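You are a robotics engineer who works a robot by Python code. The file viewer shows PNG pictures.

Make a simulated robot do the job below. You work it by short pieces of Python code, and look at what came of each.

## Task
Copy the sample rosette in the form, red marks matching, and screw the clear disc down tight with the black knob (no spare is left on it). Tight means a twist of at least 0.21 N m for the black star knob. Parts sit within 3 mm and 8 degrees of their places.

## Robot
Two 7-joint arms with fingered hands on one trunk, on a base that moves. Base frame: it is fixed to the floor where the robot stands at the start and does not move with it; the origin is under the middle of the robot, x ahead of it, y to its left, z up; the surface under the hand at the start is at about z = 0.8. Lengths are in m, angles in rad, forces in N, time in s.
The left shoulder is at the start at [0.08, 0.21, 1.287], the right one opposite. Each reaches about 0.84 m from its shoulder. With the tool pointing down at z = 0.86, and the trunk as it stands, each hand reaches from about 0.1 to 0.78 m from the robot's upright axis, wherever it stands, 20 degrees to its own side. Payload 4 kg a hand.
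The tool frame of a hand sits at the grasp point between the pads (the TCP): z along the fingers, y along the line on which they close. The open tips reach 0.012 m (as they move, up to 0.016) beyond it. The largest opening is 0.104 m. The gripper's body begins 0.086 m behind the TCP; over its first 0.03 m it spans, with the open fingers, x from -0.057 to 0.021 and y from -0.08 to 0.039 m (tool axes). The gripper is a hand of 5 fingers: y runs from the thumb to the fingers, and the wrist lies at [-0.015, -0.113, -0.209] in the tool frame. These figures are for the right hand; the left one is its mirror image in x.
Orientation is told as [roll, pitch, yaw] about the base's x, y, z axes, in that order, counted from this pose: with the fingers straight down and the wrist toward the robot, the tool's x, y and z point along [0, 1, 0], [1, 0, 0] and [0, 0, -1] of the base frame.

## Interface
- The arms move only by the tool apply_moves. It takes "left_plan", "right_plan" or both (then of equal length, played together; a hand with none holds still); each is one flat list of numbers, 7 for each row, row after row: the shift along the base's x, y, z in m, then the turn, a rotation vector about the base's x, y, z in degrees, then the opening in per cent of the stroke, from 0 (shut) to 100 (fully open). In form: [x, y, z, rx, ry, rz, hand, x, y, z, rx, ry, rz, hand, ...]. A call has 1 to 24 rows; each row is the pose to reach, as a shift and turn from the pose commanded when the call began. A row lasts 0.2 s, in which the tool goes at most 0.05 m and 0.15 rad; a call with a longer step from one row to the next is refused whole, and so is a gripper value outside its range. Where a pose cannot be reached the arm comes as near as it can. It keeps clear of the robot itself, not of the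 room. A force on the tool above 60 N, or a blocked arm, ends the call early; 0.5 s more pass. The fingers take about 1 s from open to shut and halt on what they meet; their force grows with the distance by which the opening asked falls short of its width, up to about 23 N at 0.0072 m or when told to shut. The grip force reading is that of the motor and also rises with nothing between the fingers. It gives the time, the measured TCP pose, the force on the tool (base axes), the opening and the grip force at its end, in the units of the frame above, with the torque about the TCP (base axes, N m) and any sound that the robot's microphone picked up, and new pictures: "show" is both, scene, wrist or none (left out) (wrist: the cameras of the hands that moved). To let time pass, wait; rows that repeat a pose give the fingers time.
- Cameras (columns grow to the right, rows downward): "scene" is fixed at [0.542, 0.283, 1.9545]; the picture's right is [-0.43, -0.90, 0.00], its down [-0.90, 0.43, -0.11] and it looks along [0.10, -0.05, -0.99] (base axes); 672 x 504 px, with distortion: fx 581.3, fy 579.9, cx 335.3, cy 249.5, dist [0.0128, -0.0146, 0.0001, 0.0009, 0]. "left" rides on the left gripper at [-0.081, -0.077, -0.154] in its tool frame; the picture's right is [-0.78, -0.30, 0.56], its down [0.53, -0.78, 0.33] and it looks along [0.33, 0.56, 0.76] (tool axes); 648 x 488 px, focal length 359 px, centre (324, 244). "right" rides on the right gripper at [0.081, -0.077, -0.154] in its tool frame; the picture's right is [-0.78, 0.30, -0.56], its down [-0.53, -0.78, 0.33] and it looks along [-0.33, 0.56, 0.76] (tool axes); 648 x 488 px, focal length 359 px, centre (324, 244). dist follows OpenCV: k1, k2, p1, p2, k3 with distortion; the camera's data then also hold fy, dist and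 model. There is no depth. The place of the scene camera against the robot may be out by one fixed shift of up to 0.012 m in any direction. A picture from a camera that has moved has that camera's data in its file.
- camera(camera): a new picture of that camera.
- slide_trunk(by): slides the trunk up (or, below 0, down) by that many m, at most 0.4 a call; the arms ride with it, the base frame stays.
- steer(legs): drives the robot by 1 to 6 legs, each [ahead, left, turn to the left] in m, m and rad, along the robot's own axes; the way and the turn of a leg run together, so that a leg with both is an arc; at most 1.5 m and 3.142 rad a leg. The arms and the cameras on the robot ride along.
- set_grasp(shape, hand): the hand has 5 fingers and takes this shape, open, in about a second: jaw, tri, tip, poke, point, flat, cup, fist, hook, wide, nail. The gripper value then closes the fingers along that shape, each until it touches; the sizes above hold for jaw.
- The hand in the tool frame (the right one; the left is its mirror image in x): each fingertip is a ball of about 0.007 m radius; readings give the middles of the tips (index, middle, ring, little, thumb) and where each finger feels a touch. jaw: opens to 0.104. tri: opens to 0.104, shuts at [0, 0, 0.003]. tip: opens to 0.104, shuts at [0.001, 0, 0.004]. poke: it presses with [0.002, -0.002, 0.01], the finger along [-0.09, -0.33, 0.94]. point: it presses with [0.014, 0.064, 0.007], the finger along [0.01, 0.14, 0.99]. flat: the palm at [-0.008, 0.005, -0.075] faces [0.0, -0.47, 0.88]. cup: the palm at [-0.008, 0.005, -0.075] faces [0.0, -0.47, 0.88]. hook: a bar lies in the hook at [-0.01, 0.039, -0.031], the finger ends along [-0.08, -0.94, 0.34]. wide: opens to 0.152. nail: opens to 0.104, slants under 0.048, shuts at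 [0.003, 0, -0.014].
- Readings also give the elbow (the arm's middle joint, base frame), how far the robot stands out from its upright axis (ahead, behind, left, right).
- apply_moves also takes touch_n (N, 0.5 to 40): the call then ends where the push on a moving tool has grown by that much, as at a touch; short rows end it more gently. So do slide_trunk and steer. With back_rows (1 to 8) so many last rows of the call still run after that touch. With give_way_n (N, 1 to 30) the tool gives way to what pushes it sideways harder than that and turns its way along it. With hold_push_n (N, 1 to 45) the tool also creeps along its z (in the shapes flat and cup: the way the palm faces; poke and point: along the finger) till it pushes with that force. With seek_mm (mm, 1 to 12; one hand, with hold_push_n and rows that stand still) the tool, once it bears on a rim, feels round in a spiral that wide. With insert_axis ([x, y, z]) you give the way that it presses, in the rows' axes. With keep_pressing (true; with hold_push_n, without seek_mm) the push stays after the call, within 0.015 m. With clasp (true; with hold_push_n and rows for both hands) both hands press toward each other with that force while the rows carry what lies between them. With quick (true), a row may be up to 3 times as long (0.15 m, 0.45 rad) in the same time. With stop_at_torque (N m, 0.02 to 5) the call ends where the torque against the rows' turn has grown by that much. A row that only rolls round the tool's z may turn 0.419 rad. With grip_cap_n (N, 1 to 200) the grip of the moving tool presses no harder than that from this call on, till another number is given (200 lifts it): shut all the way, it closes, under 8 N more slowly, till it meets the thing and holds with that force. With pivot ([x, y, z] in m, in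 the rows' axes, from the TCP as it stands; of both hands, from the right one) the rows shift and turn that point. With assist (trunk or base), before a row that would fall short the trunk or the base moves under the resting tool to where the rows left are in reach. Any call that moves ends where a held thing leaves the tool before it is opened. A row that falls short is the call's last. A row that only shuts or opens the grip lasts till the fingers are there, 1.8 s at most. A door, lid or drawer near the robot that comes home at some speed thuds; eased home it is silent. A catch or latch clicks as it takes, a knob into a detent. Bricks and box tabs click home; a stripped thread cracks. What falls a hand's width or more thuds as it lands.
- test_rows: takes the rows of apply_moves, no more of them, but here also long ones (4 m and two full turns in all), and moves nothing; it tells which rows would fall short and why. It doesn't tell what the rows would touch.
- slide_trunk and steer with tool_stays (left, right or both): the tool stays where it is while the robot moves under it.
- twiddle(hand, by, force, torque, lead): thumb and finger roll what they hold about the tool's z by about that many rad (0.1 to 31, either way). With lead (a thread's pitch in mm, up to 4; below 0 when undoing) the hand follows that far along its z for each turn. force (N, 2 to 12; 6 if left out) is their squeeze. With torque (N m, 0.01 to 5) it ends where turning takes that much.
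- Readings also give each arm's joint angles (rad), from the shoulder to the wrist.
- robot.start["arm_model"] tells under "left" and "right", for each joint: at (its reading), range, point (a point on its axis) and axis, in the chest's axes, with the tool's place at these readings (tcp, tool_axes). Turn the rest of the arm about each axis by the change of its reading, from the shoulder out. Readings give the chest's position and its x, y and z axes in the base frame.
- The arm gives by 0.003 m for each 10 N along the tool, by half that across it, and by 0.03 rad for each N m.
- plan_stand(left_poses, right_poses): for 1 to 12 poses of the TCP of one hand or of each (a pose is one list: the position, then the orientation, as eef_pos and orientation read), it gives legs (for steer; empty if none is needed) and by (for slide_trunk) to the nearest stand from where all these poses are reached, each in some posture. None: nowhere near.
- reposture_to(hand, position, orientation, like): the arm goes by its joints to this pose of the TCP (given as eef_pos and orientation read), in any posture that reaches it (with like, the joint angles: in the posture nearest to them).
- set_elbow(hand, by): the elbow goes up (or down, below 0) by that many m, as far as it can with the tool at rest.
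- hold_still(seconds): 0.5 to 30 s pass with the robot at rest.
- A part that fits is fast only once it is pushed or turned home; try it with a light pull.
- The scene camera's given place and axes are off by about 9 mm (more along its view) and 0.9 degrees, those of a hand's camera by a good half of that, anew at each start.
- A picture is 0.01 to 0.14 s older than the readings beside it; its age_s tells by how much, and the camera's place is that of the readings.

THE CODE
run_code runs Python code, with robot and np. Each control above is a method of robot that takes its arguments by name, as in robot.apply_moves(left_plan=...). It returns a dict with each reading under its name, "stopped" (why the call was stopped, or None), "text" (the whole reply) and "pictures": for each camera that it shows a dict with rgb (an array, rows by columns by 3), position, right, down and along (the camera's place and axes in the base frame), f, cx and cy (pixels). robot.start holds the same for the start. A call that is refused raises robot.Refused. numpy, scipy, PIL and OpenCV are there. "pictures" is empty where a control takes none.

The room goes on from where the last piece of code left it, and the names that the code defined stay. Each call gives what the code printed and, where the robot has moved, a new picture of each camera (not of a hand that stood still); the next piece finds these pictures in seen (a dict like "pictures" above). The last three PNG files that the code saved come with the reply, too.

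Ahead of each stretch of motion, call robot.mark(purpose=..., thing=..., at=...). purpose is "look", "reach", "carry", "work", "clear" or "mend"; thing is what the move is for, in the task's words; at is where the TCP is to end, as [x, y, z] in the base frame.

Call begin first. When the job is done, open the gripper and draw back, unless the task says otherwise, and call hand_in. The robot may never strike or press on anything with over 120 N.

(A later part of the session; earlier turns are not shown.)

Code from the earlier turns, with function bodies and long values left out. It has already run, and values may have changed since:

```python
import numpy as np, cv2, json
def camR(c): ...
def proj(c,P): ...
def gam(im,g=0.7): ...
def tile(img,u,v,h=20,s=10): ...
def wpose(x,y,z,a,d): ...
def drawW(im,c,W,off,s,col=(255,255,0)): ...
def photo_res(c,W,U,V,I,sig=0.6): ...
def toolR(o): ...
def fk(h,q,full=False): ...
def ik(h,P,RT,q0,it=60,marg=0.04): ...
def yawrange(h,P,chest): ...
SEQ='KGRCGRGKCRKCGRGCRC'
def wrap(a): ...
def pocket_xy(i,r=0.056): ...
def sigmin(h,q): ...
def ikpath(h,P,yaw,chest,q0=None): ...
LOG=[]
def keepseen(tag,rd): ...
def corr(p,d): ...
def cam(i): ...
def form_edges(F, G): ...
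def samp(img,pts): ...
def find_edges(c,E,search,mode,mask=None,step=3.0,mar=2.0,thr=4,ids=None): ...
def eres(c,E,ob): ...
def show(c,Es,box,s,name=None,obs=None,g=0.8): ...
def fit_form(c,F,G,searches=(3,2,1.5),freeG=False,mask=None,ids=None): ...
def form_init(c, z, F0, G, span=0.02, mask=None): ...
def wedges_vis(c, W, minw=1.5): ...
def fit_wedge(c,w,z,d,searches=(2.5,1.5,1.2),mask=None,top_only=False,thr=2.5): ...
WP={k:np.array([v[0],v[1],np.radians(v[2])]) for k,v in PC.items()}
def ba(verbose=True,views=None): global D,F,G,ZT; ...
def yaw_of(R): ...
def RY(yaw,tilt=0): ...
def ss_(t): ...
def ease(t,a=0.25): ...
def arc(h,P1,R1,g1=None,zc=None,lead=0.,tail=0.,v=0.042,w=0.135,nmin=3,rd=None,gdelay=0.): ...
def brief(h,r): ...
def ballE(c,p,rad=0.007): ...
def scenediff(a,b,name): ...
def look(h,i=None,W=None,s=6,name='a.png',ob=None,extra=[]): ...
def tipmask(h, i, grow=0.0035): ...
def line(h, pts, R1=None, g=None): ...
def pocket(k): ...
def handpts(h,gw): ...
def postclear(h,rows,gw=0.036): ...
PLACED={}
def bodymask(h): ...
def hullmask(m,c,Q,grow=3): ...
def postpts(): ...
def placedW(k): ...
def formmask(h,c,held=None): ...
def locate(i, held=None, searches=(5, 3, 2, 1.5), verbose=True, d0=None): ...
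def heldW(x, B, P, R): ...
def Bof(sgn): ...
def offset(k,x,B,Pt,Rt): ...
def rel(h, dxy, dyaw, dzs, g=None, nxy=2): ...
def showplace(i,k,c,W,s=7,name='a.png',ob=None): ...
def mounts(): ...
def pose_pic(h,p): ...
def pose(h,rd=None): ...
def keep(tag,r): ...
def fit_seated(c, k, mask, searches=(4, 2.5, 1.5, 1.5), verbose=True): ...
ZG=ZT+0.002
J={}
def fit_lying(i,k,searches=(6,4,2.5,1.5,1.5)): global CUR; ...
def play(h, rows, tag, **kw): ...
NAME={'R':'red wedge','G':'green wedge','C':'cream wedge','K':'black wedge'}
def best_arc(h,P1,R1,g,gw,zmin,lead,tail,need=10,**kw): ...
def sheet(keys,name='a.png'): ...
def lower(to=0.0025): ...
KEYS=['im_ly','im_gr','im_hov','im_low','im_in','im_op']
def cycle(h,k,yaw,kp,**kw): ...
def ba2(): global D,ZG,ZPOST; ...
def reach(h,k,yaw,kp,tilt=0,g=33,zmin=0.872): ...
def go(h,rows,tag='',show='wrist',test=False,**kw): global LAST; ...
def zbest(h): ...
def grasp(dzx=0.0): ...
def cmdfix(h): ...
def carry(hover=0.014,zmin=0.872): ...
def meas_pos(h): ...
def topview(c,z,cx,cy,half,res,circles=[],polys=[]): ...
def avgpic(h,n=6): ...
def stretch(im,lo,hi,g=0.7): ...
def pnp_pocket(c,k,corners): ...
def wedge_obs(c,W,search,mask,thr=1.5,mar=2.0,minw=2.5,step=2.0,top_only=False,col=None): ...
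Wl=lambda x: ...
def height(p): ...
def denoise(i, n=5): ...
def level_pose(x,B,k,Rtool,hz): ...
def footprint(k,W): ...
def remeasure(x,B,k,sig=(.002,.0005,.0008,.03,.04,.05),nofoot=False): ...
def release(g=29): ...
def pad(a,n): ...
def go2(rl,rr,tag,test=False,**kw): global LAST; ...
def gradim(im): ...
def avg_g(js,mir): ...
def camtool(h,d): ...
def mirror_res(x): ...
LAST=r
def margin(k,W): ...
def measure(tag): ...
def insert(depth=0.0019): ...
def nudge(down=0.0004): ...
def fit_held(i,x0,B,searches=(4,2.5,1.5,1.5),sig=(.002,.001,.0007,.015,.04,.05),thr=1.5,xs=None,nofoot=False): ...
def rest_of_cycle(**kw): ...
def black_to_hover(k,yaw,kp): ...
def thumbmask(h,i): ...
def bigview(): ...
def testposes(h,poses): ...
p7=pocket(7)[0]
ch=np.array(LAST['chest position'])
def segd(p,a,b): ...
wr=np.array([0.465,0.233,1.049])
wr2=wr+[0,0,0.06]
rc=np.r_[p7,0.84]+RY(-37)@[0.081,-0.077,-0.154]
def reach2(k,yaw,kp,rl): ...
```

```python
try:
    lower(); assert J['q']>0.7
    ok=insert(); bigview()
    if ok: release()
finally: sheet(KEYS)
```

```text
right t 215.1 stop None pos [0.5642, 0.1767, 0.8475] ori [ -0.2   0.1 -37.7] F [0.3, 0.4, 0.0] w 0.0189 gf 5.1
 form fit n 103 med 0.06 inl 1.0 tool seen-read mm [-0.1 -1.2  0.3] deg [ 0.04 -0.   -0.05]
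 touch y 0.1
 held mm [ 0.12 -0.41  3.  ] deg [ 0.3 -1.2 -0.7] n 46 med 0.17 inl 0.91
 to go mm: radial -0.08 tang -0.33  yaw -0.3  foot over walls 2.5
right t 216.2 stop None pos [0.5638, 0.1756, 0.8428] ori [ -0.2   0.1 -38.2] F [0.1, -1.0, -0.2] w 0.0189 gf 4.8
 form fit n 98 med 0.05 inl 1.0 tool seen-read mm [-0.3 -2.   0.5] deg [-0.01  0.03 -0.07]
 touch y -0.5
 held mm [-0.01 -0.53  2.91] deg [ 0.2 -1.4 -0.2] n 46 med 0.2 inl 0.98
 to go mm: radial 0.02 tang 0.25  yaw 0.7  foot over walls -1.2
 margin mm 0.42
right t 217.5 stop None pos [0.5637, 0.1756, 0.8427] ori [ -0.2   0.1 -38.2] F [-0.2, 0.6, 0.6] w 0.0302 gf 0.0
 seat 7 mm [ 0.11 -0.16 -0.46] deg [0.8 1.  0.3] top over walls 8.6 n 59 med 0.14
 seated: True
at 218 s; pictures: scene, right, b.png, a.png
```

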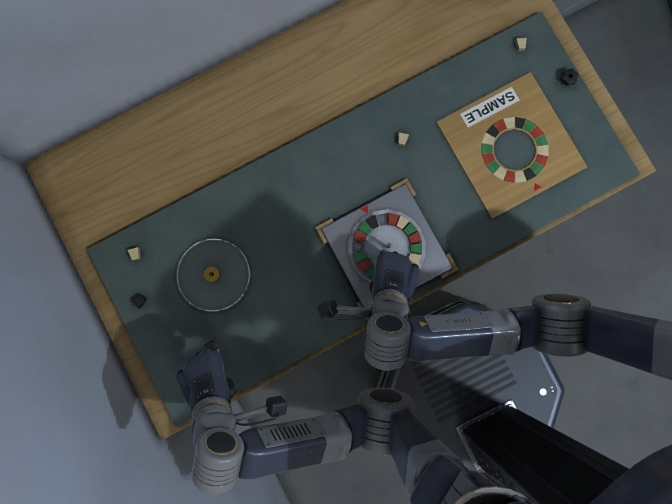

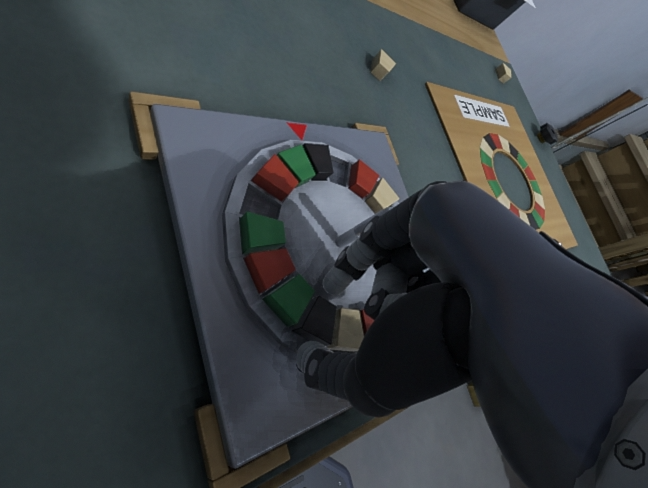

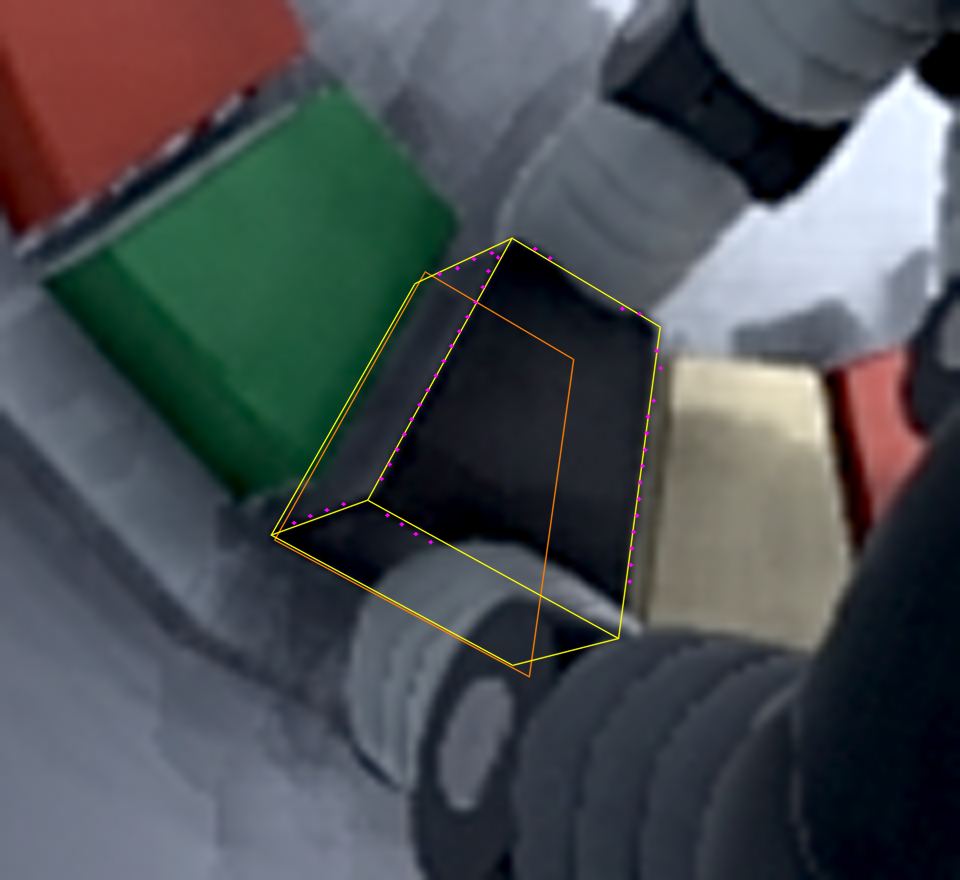

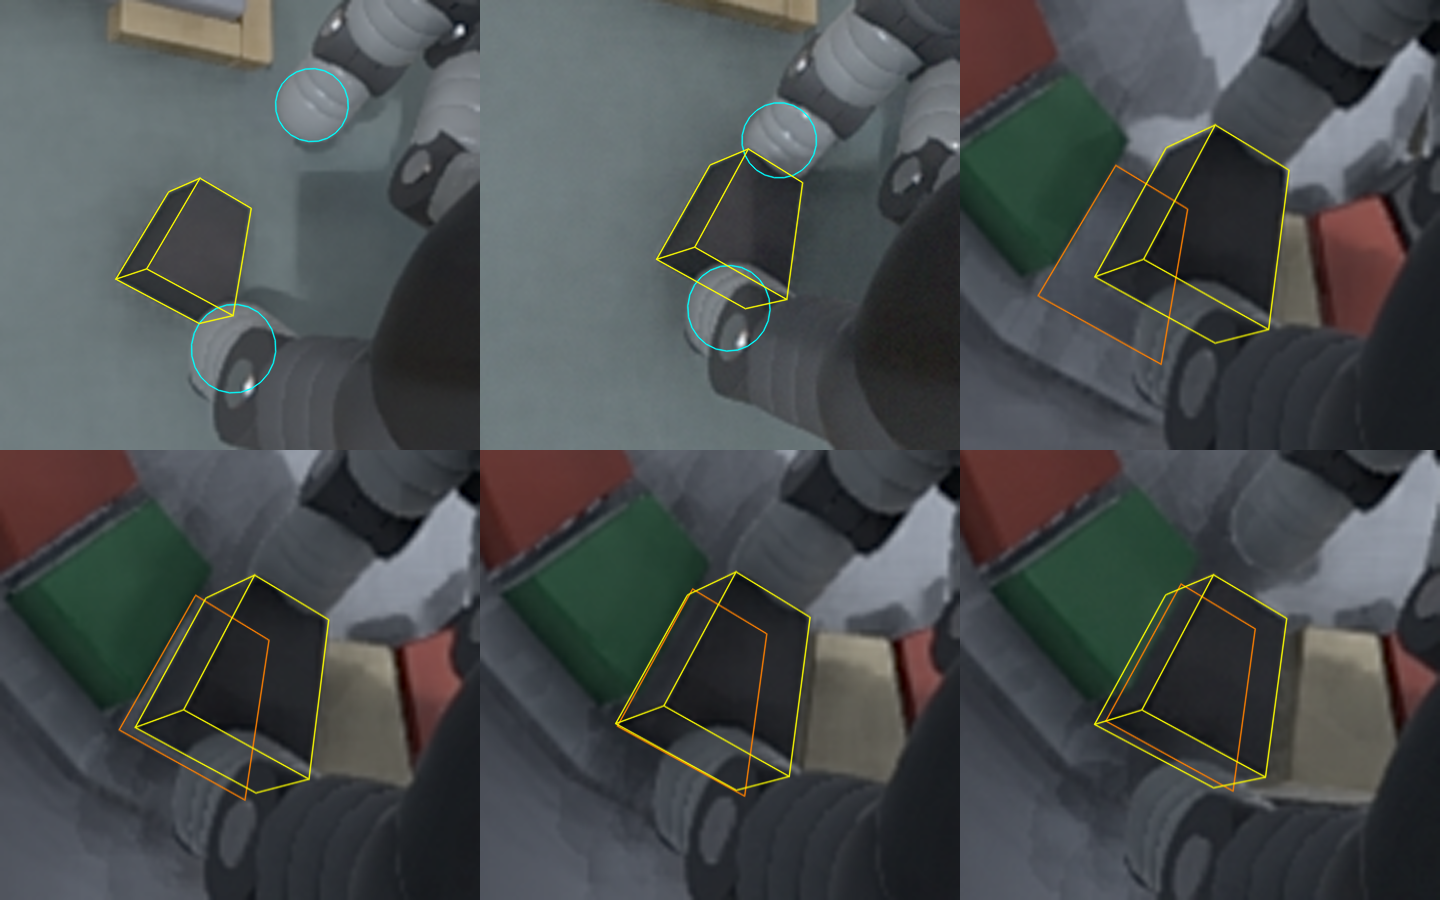

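```python
def best_arc(h,P1,R1,g,gw,zmin,lead,tail,need=10,**kw):
    best=None
    for dl in (0,0.6,1.2):
        for zc in np.arange(zmin,0.915,0.01):
            rows=arc(h,P1,R1,g,zc=zc,lead=lead+dl,tail=tail,w=0.145,v=0.046,**kw); cl=postclear(h,rows,gw)
            if best is None or cl[2:-2].min()>best[0]: best=(cl[2:-2].min(),rows,zc,cl)
            if best[0]>=14: break
        if best[0]>=14: break
    print(' path rows',len(best[1]),'zc',round(best[2],3),'post clearance',best[3].min(),best[0]); return best[1]
cycle('right','C2',-39,17)
```

```text
path rows 11 zc 0.912 post clearance 10 17
right t 220.2 stop None pos [0.789, 0.0165, 0.8545] ori [  0.1   0.1 -39.1] F [0.0, 0.0, 0.0] w 0.0333 gf 0.0
 lying C2 [0.793  0.0188] -37.9 vs expected [1.4 1.7] 1.0 n 84 inl 1.0
right t 222.4 stop None pos [0.7914, 0.0187, 0.8282] ori [  0.1   0.1 -37.8] F [0.3, -0.2, 0.0] w 0.0184 gf 5.2
 touch [[0.0006, 0.0089, 0.0043], None, None, None, [-0.0004, -0.0126, 0.0027]]
 top by pose [0.2 0.9 2.1]
 held mm [ 0.06 -2.21  1.81] deg [ 0.1  1.5 -0.2] n 62 med 0.21 inl 0.97
 path rows 8 zc 0.872 post clearance 17 25
right t 224.5 stop None pos [0.664, 0.1252, 0.8576] ori [  0.2   0.2 -17.6] F [0.6, 0.1, -0.8] w 0.0158 gf 5.6
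 form fit n 127 med 0.1 inl 1.0 tool seen-read mm [-1.7 -1.1  1. ] deg [-0.08  0.04 -0.07]
 touch y -1.65
 held mm [-0.14 -2.27  2.12] deg [ 0.1  0.8 -0.6] n 65 med 0.22 inl 0.97
 to go mm: radial -0.20 tang 1.62  yaw -0.3  foot over walls 13.9
right t 225.5 stop None pos [0.6648, 0.126, 0.8465] ori [  0.2   0.2 -17.6] F [-0.6, 0.5, 0.8] w 0.0158 gf 4.9
 form fit n 129 med 0.08 inl 1.0 tool seen-read mm [-0.4 -1.6 -0. ] deg [-0.08 -0.01 -0.03]
 touch y -1.7
 held mm [-0.15 -2.15  2.18] deg [ 0.1  0.4 -0.5] n 46 med 0.18 inl 0.89
 to go mm: radial -0.63 tang 0.59  yaw -0.2  foot over walls 2.5
right t 226.6 stop None pos [0.6649, 0.1274, 0.8415] ori [  0.3   0.2 -18.2] F [-0.3, -0.7, 1.3] w 0.0162 gf 5.0
 form fit n 138 med 0.08 inl 1.0 tool seen-read mm [-0.6 -1.2  0.3] deg [-0.05 -0.01 -0.01]
 touch y -2.0
 held mm [-0.34 -2.28  2.09] deg [ 0.1 -0.1 -1.5] n 46 med 0.33 inl 0.93
 to go mm: radial 0.38 tang -0.73  yaw -0.7  foot over walls -1.5
 margin mm -0.12
[[-0.4, 0.7, -0.5], [-0.5, 1.5, 0.1], [0.9, -0.0, -0.2], [0.3, -0.4, 0.6], [0.5, 0.5, 0.4]]
at 227 s; pictures: scene, right, a.png
```

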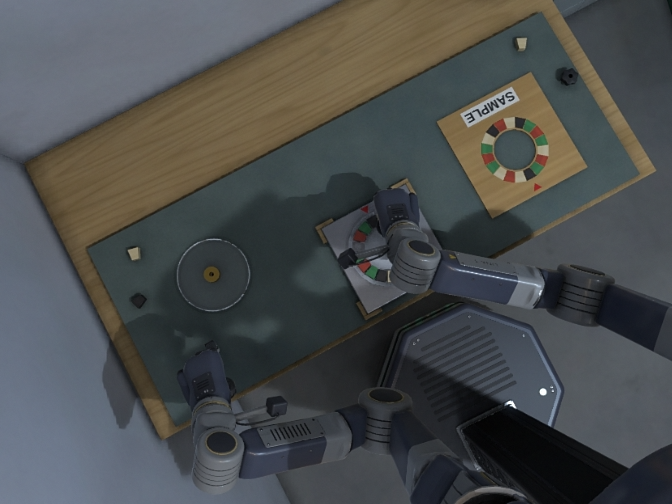

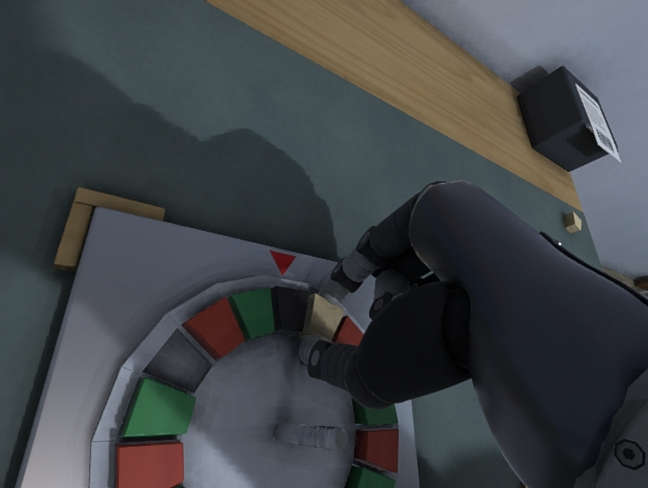

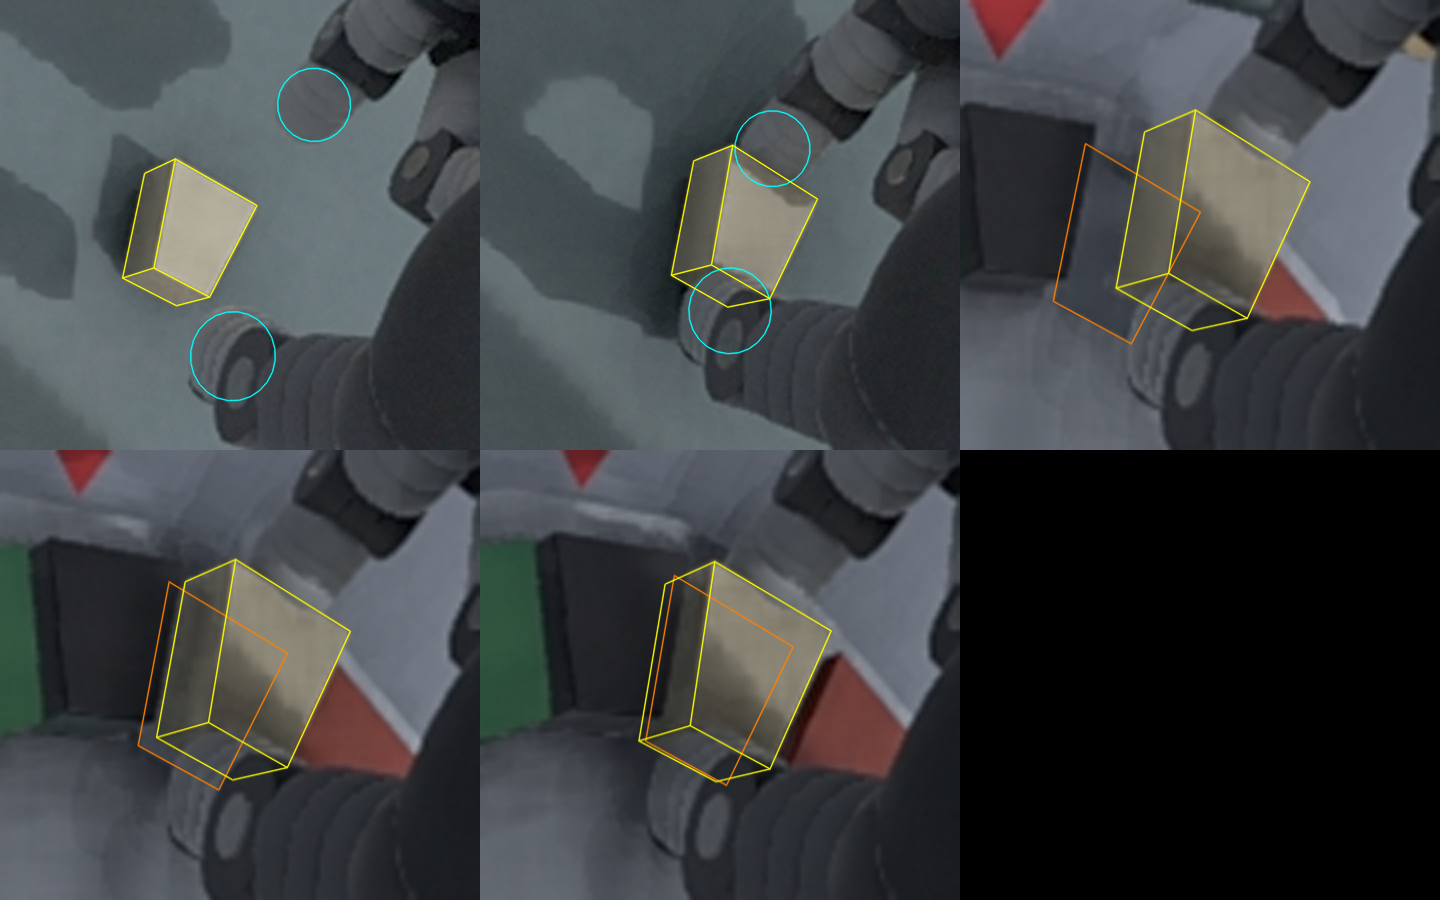

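```python
try:
    dxy,dyaw,hz,bot=J['off']
    r=go('right',[[*(dxy*0.75),0.0002,0,0,dyaw*0.5,0]],'in C2'); measure('in')
    if J['off'][2]<-0.0005 and J['m']>0.0001: release()
finally: sheet(KEYS)
```

```text
right t 226.9 stop None pos [0.6648, 0.1273, 0.8415] ori [  0.3   0.2 -18.2] F [0.1, -1.0, 1.5] w 0.0162 gf 5.1
 form fit n 138 med 0.08 inl 1.0 tool seen-read mm [-0.4 -1.2  0.2] deg [-0.05 -0.02 -0.  ]
 touch y None
 held mm [-0.27 -2.48  1.95] deg [ 0.  -0.6 -1.7] n 44 med 0.23 inl 0.98
 to go mm: radial 0.51 tang -0.74  yaw -0.9  foot over walls -1.4
 margin mm -0.2
at 227 s; pictures: scene, a.png
```

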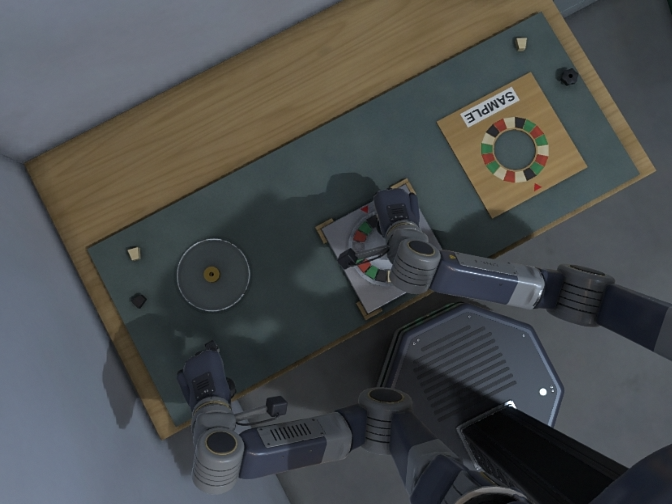

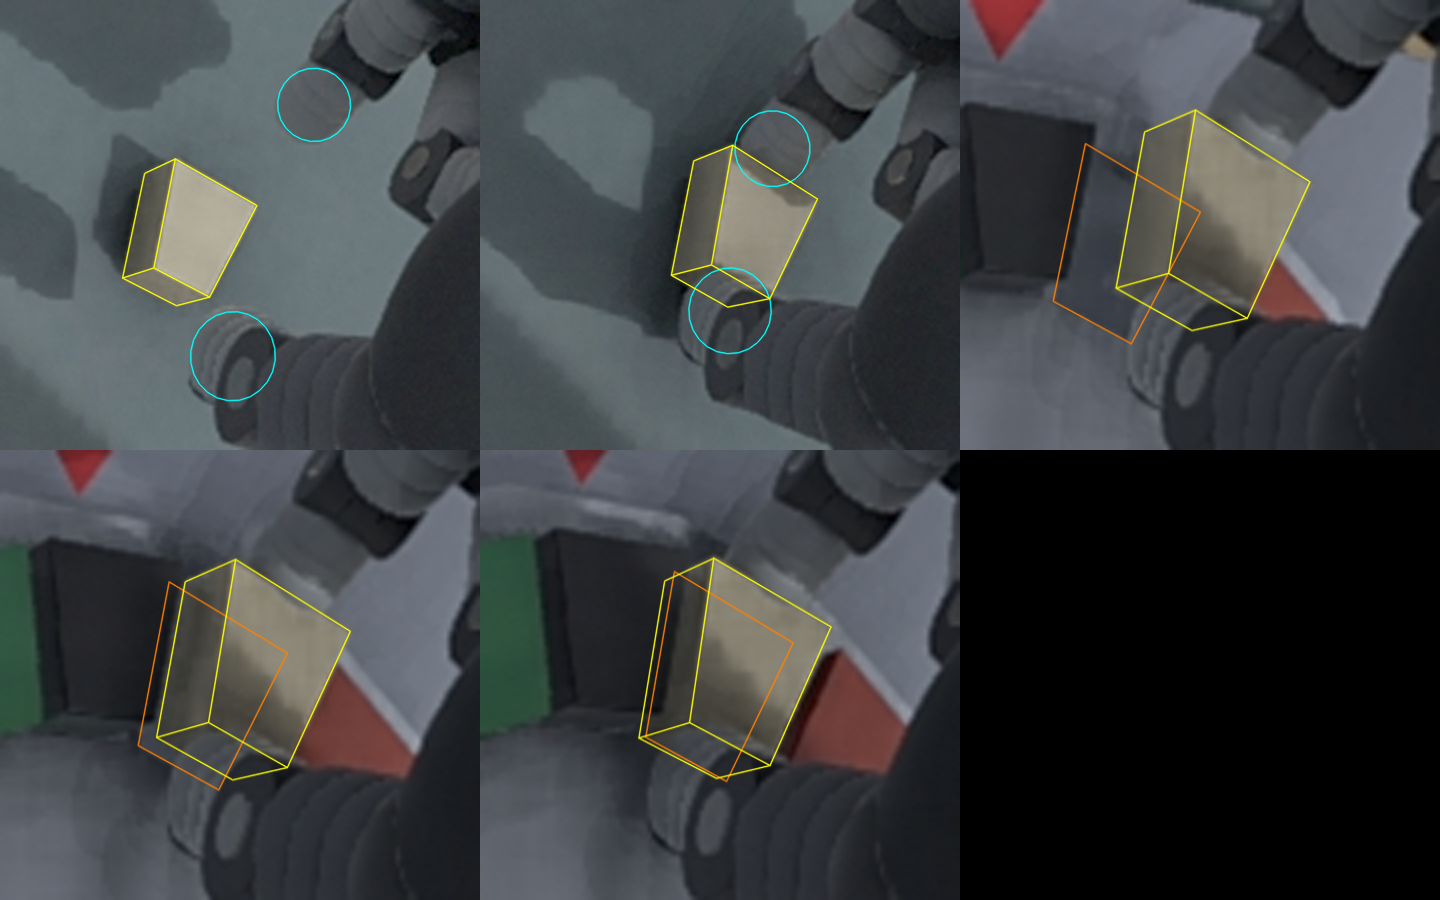

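```python
release(); sheet(KEYS)
```

```text
right t 228.4 stop None pos [0.6648, 0.1276, 0.8411] ori [  0.3   0.3 -18.2] F [-0.7, 0.3, 0.7] w 0.029 gf 0.1
 seat 17 mm [-0.38  0.08  0.27] deg [-0.4 -1.8  1. ] top over walls 9.4 n 60 med 0.15
 seated: True
at 228 s; pictures: scene, right, a.png
```

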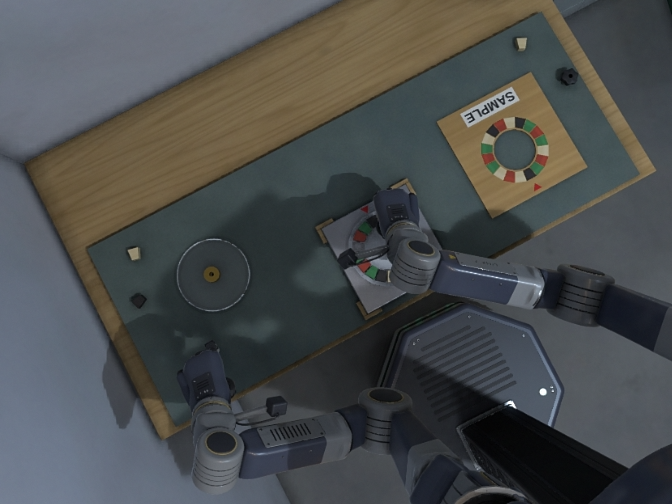

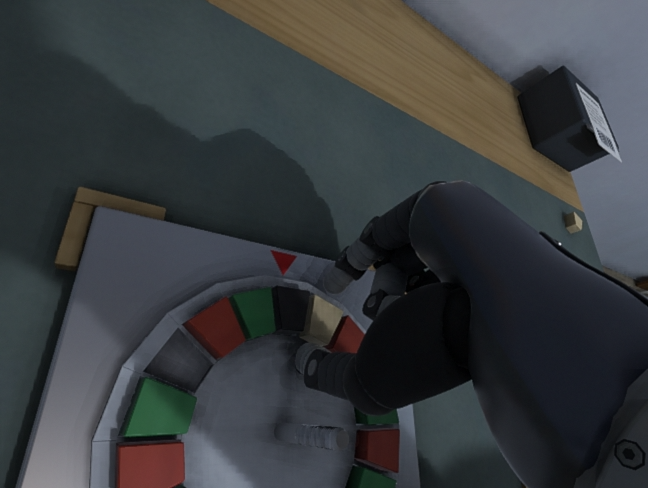

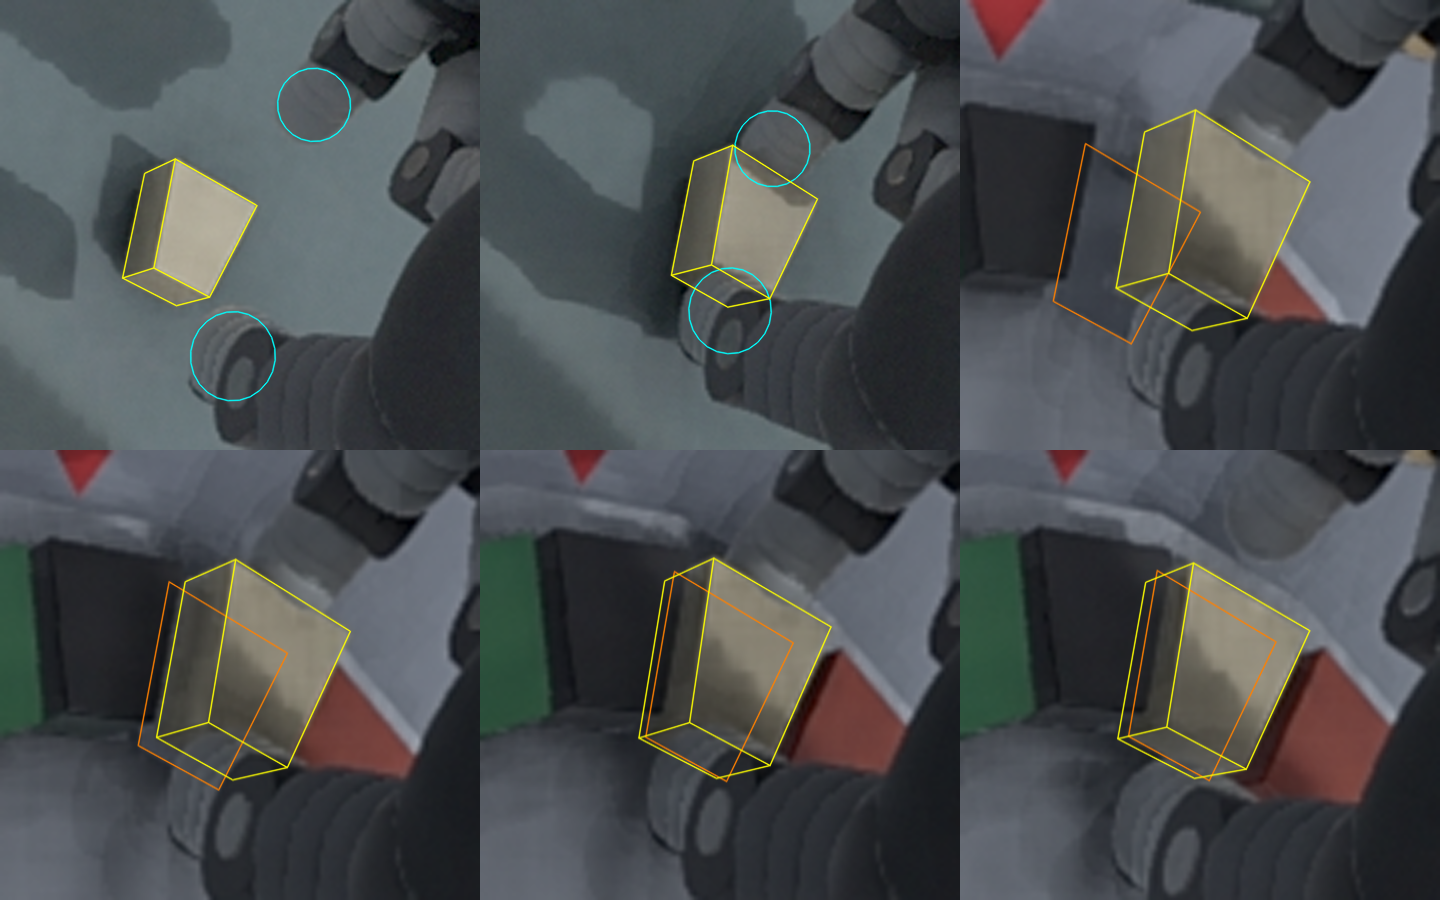

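```python
cycle('right','C1',-25,3)
```

```text
path rows 16 zc 0.872 post clearance 8 21
right t 232.6 stop None pos [0.8672, -0.2876, 0.8536] ori [ -0.1  -0.1 -25.1] F [0.3, -0.6, -0.1] w 0.032 gf 0.1
 lying C1 [ 0.8661 -0.2886] -24.9 vs expected [-0.3 -0.5] 0.1 n 76 inl 0.95
right t 234.9 stop None pos [0.8646, -0.2874, 0.828] ori [  0.4  -0.2 -25.2] F [-0.9, 0.7, 1.1] w 0.0117 gf 5.2
 touch [[0.0004, 0.0098, 0.0049], None, None, None, [0.0004, -0.0119, 0.0039]]
 top by pose [-0.4  1.1  2.2]
 held mm [ 0.71 -1.83  2.18] deg [ 0.1  0.3 -1.2] n 61 med 0.22 inl 0.97
 path rows 18 zc 0.872 post clearance 16 16
right t 239.7 stop None pos [0.6366, 0.1922, 0.857] ori [-0.1  0.1 61.5] F [-0.5, -0.2, -0.2] w 0.0116 gf 5.0
 form fit n 104 med 0.1 inl 0.99 tool seen-read mm [-0.6 -0.9  0.5] deg [-0.03 -0.02 -0.06]
 touch y -0.5
 held mm [ 0.77 -1.65  2.52] deg [ 0.1 -1.4 -0.6] n 66 med 0.24 inl 0.95
 to go mm: radial 1.03 tang 0.71  yaw 0.7  foot over walls 12.5
right t 240.6 stop None pos [0.635, 0.1938, 0.8475] ori [-0.1  0.2 62.1] F [0.0, -0.2, 0.2] w 0.0116 gf 5.0
 form fit n 105 med 0.09 inl 1.0 tool seen-read mm [-0.  -0.3 -0.1] deg [ 0.   -0.04 -0.08]
 touch y -0.8
 held mm [ 0.66 -1.4   2.67] deg [ 0.1 -1.8  0.2] n 45 med 0.34 inl 0.96
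 to go mm: radial -0.00 tang -0.55  yaw 0.9  foot over walls 3.1
right t 241.8 stop None pos [0.635, 0.1942, 0.8425] ori [ 0.   0.  62.8] F [1.1, -0.2, 0.2] w 0.0116 gf 4.9
 form fit n 106 med 0.09 inl 1.0 tool seen-read mm [-0.3 -2.   0.7] deg [-0.07 -0.03 -0.05]
 touch y -0.85
 held mm [ 0.48 -1.32  2.78] deg [ 0.2 -2.2  0.3] n 44 med 0.23 inl 0.95
 to go mm: radial -0.32 tang 0.02  yaw 0.3  foot over walls -1.7
 margin mm 0.33
right t 243.3 stop None pos [0.6348, 0.1942, 0.8425] ori [ 0.1 -0.1 63. ] F [0.5, 0.4, 0.5] w 0.0295 gf 0.0
 seat 3 mm [-0.26 -0.1   0.08] deg [-1.1 -1.1  0.4] top over walls 9.2 n 59 med 0.08
 seated: True
[[0.9, -0.1, 0.3], [-0.1, 0.5, 0.5], [0.4, -0.6, -1.2], [-1.1, -0.7, 0.1], [-0.9, 0.9, -0.2], [-0.9, 0.8, -0.2]]
at 243 s; pictures: scene, right, a.png
```

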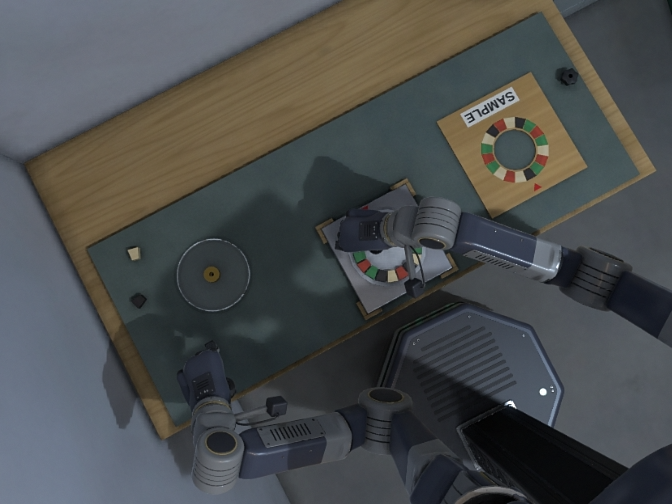

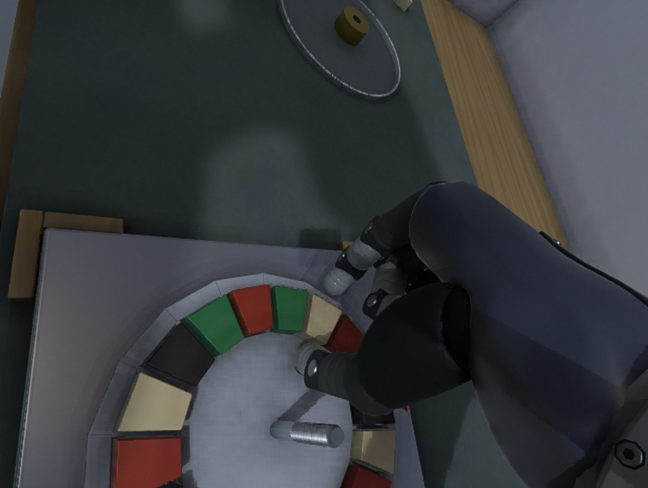

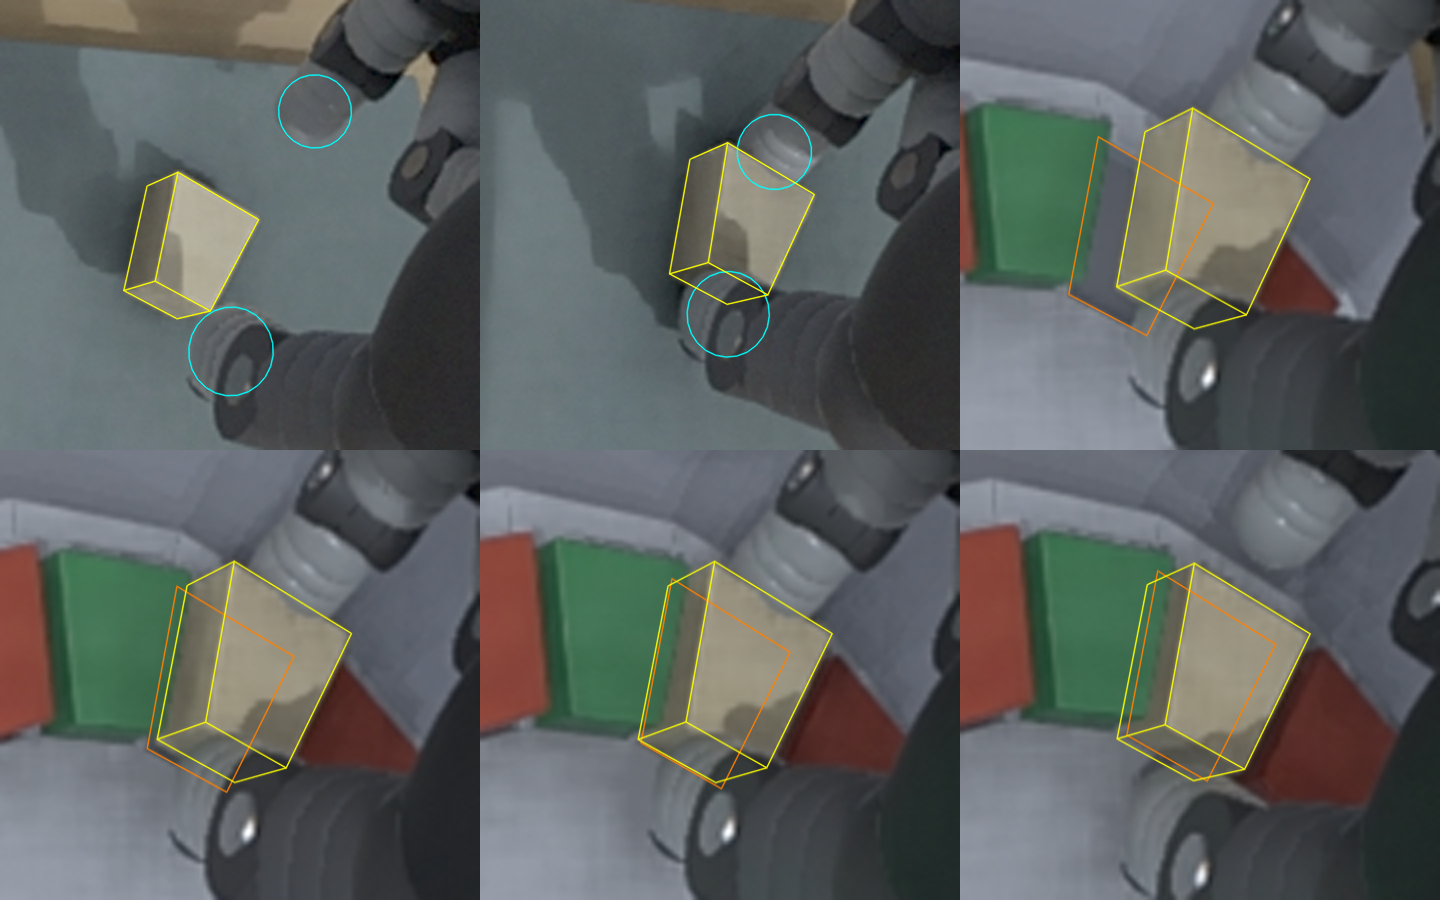

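```python
from PIL import Image
s=robot.camera(camera='scene')['pictures']['scene']; l=robot.camera(camera='left')['pictures']['left']
Image.fromarray(s['rgb']).resize((1344,1008),Image.LANCZOS).save('s.png')
Image.fromarray(l['rgb']).resize((1296,976),Image.LANCZOS).save('l.png')
```

```text
at 243 s; pictures: s.png, l.png
```

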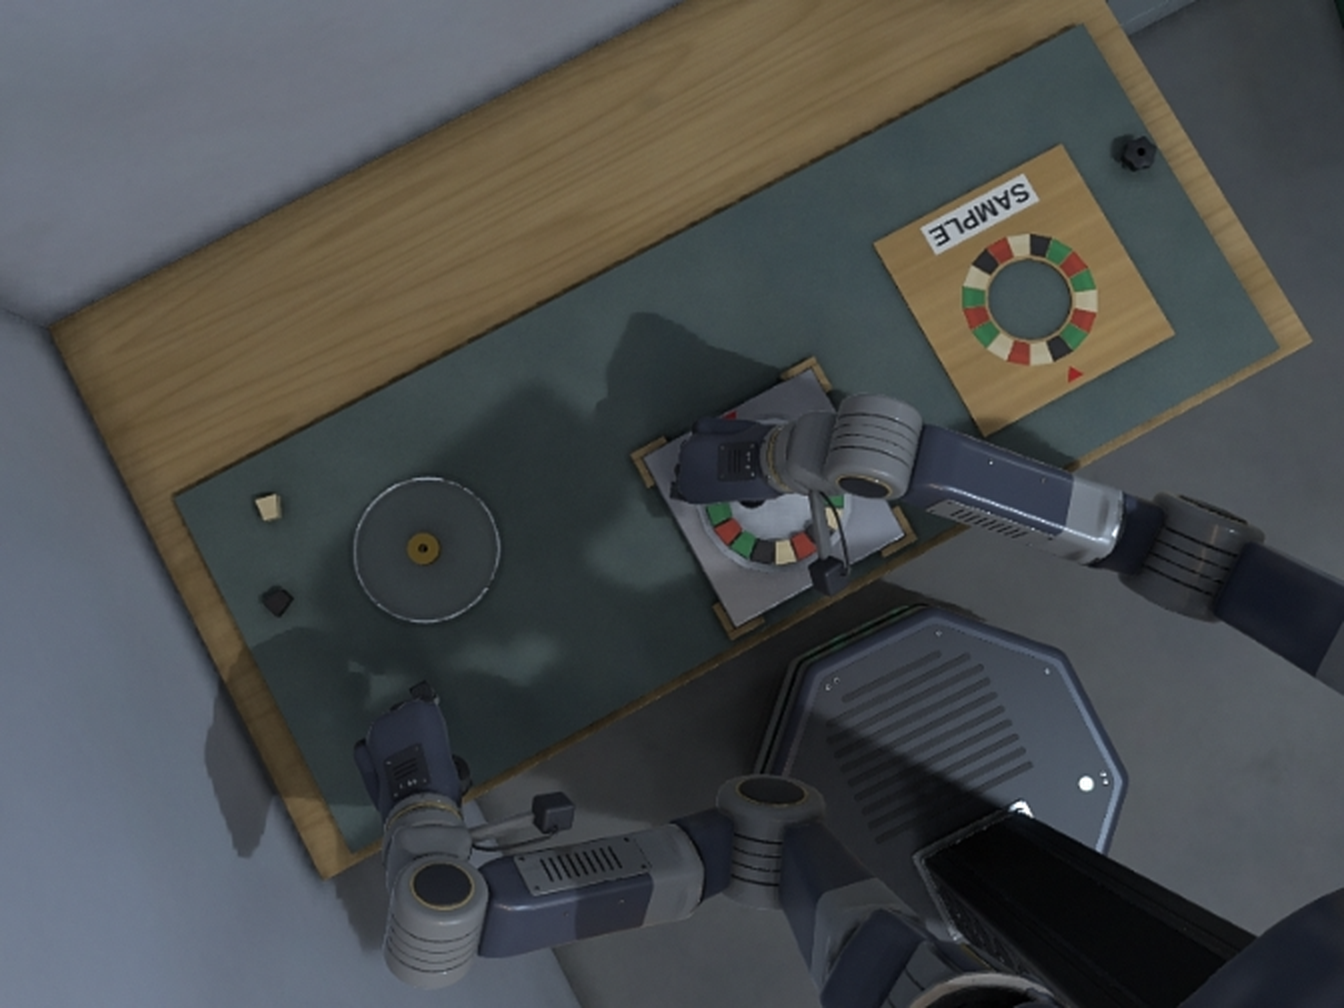

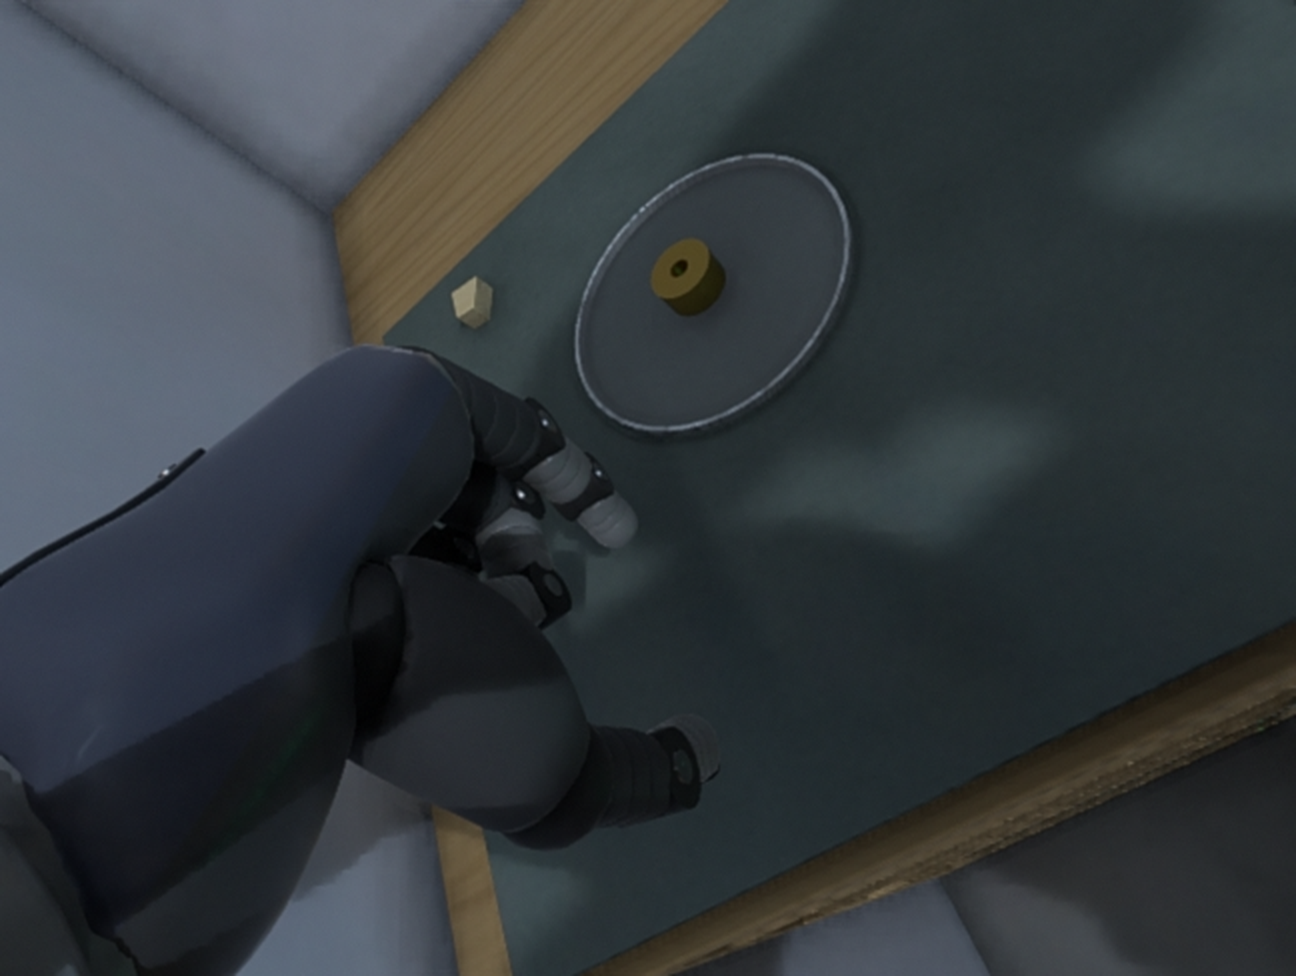

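```python
D0=np.array([0.7086,0.4705,0.836]); vs=[]
for i,l in enumerate(LOG):
    if l[1]!='left': continue
    c=cam(i); q=(D0-c['position'])@camR(c).T
    if q[2]<=0: continue
    u=proj(c,D0)
    if 20<u[0]<630 and 20<u[1]<470: vs.append((i,l[0],np.round(u),round(q[2],3)))
for v in vs: print(v)
ts=[]
for i,t,u,d in vs:
    im=gam(tile(LOG[i][2]['rgb'].astype(np.uint8),u[0],u[1],35,4),0.6).copy(); cv2.putText(im,str(i),(3,15),0,0.5,(255,255,255)); ts.append(im)
while len(ts)%5: ts.append(np.zeros_like(ts[0]))
Image.fromarray(np.vstack([np.hstack(ts[k:k+5]) for k in range(0,len(ts),5)])).save('a.png')
```

```text
(2, 'start', array([204., 286.]), np.float64(0.625))
(4, 'steer', array([230., 361.]), np.float64(0.534))
(8, 'low', array([192., 358.]), np.float64(0.48))
(10, 'pre G4', array([190., 415.]), np.float64(0.24))
(11, 'touch G4', array([150., 423.]), np.float64(0.215))
(12, 'grip G4', array([155., 427.]), np.float64(0.216))
(37, 'pre G5', array([163., 321.]), np.float64(0.283))
(38, 'grip G5', array([139., 317.]), np.float64(0.265))
(43, 'pre C3', array([137., 337.]), np.float64(0.301))
(44, 'grip C3', array([105., 325.]), np.float64(0.282))
(49, 'pre C5', array([254., 113.]), np.float64(0.312))
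(50, 'grip C5', array([230.,  98.]), np.float64(0.296))
(51, 'hover C5', array([ 35., 434.]), np.float64(0.343))
(52, 'low C5', array([ 28., 437.]), np.float64(0.337))
(53, 'in C5', array([ 23., 435.]), np.float64(0.334))
(54, 'open C5', array([ 22., 435.]), np.float64(0.334))
(57, 'hover R5', array([152., 318.]), np.float64(0.473))
(58, 'low R5', array([146., 316.]), np.float64(0.467))
(59, 'in R5', array([142., 314.]), np.float64(0.464))
(60, 'open R5', array([142., 314.]), np.float64(0.464))
(61, 'pre R3', array([513.,  39.]), np.float64(0.193))
(63, 'hover R3', array([136., 200.]), np.float64(0.387))
(64, 'low R3', array([131., 192.]), np.float64(0.381))
(65, 'in R3', array([129., 188.]), np.float64(0.38))
(66, 'open R3', array([129., 189.]), np.float64(0.38))
(76, 'hover C4', array([138., 130.]), np.float64(0.451))
(77, 'low C4', array([128., 124.]), np.float64(0.441))
(78, 'in C4', array([128., 120.]), np.float64(0.437))
(79, 'open C4', array([128., 120.]), np.float64(0.437))
(80, 'pre K3', array([ 41., 346.]), np.float64(0.397))
(82, 'hover K3', array([ 53., 406.]), np.float64(0.348))
(83, 'low K3', array([ 39., 422.]), np.float64(0.335))
(84, 'in K3', array([ 36., 403.]), np.float64(0.339))
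(85, 'open K3', array([ 36., 403.]), np.float64(0.338))
(86, 'regrip K3', array([ 36., 405.]), np.float64(0.338))
(87, 'relift K3', array([ 47., 406.]), np.float64(0.343))
(88, 'level K3', array([133., 407.]), np.float64(0.396))
(89, 'in K3', array([129., 414.]), np.float64(0.393))
(90, 'in K3', array([128., 414.]), np.float64(0.391))
(91, 'open K3', array([128., 414.]), np.float64(0.391))
(92, 'pre G2', array([369., 328.]), np.float64(0.233))
(113, 'pre K2', array([338., 131.]), np.float64(0.316))
at 243 s; pictures: none, as the robot has not moved
```

```python
sel=[10,12,37,38,43,49,50,61,92,113]
ts=[]
for i in sel:
    u=proj(cam(i),D0); im=gam(tile(LOG[i][2]['rgb'].astype(np.uint8),u[0],u[1],40,4),0.6).copy(); cv2.putText(im,str(i),(3,15),0,0.5,(255,255,255)); ts.append(im)
Image.fromarray(np.vstack([np.hstack(ts[k:k+5]) for k in range(0,len(ts),5)])).save('hub.png')
```

```text
at 243 s; pictures: hub.png
```

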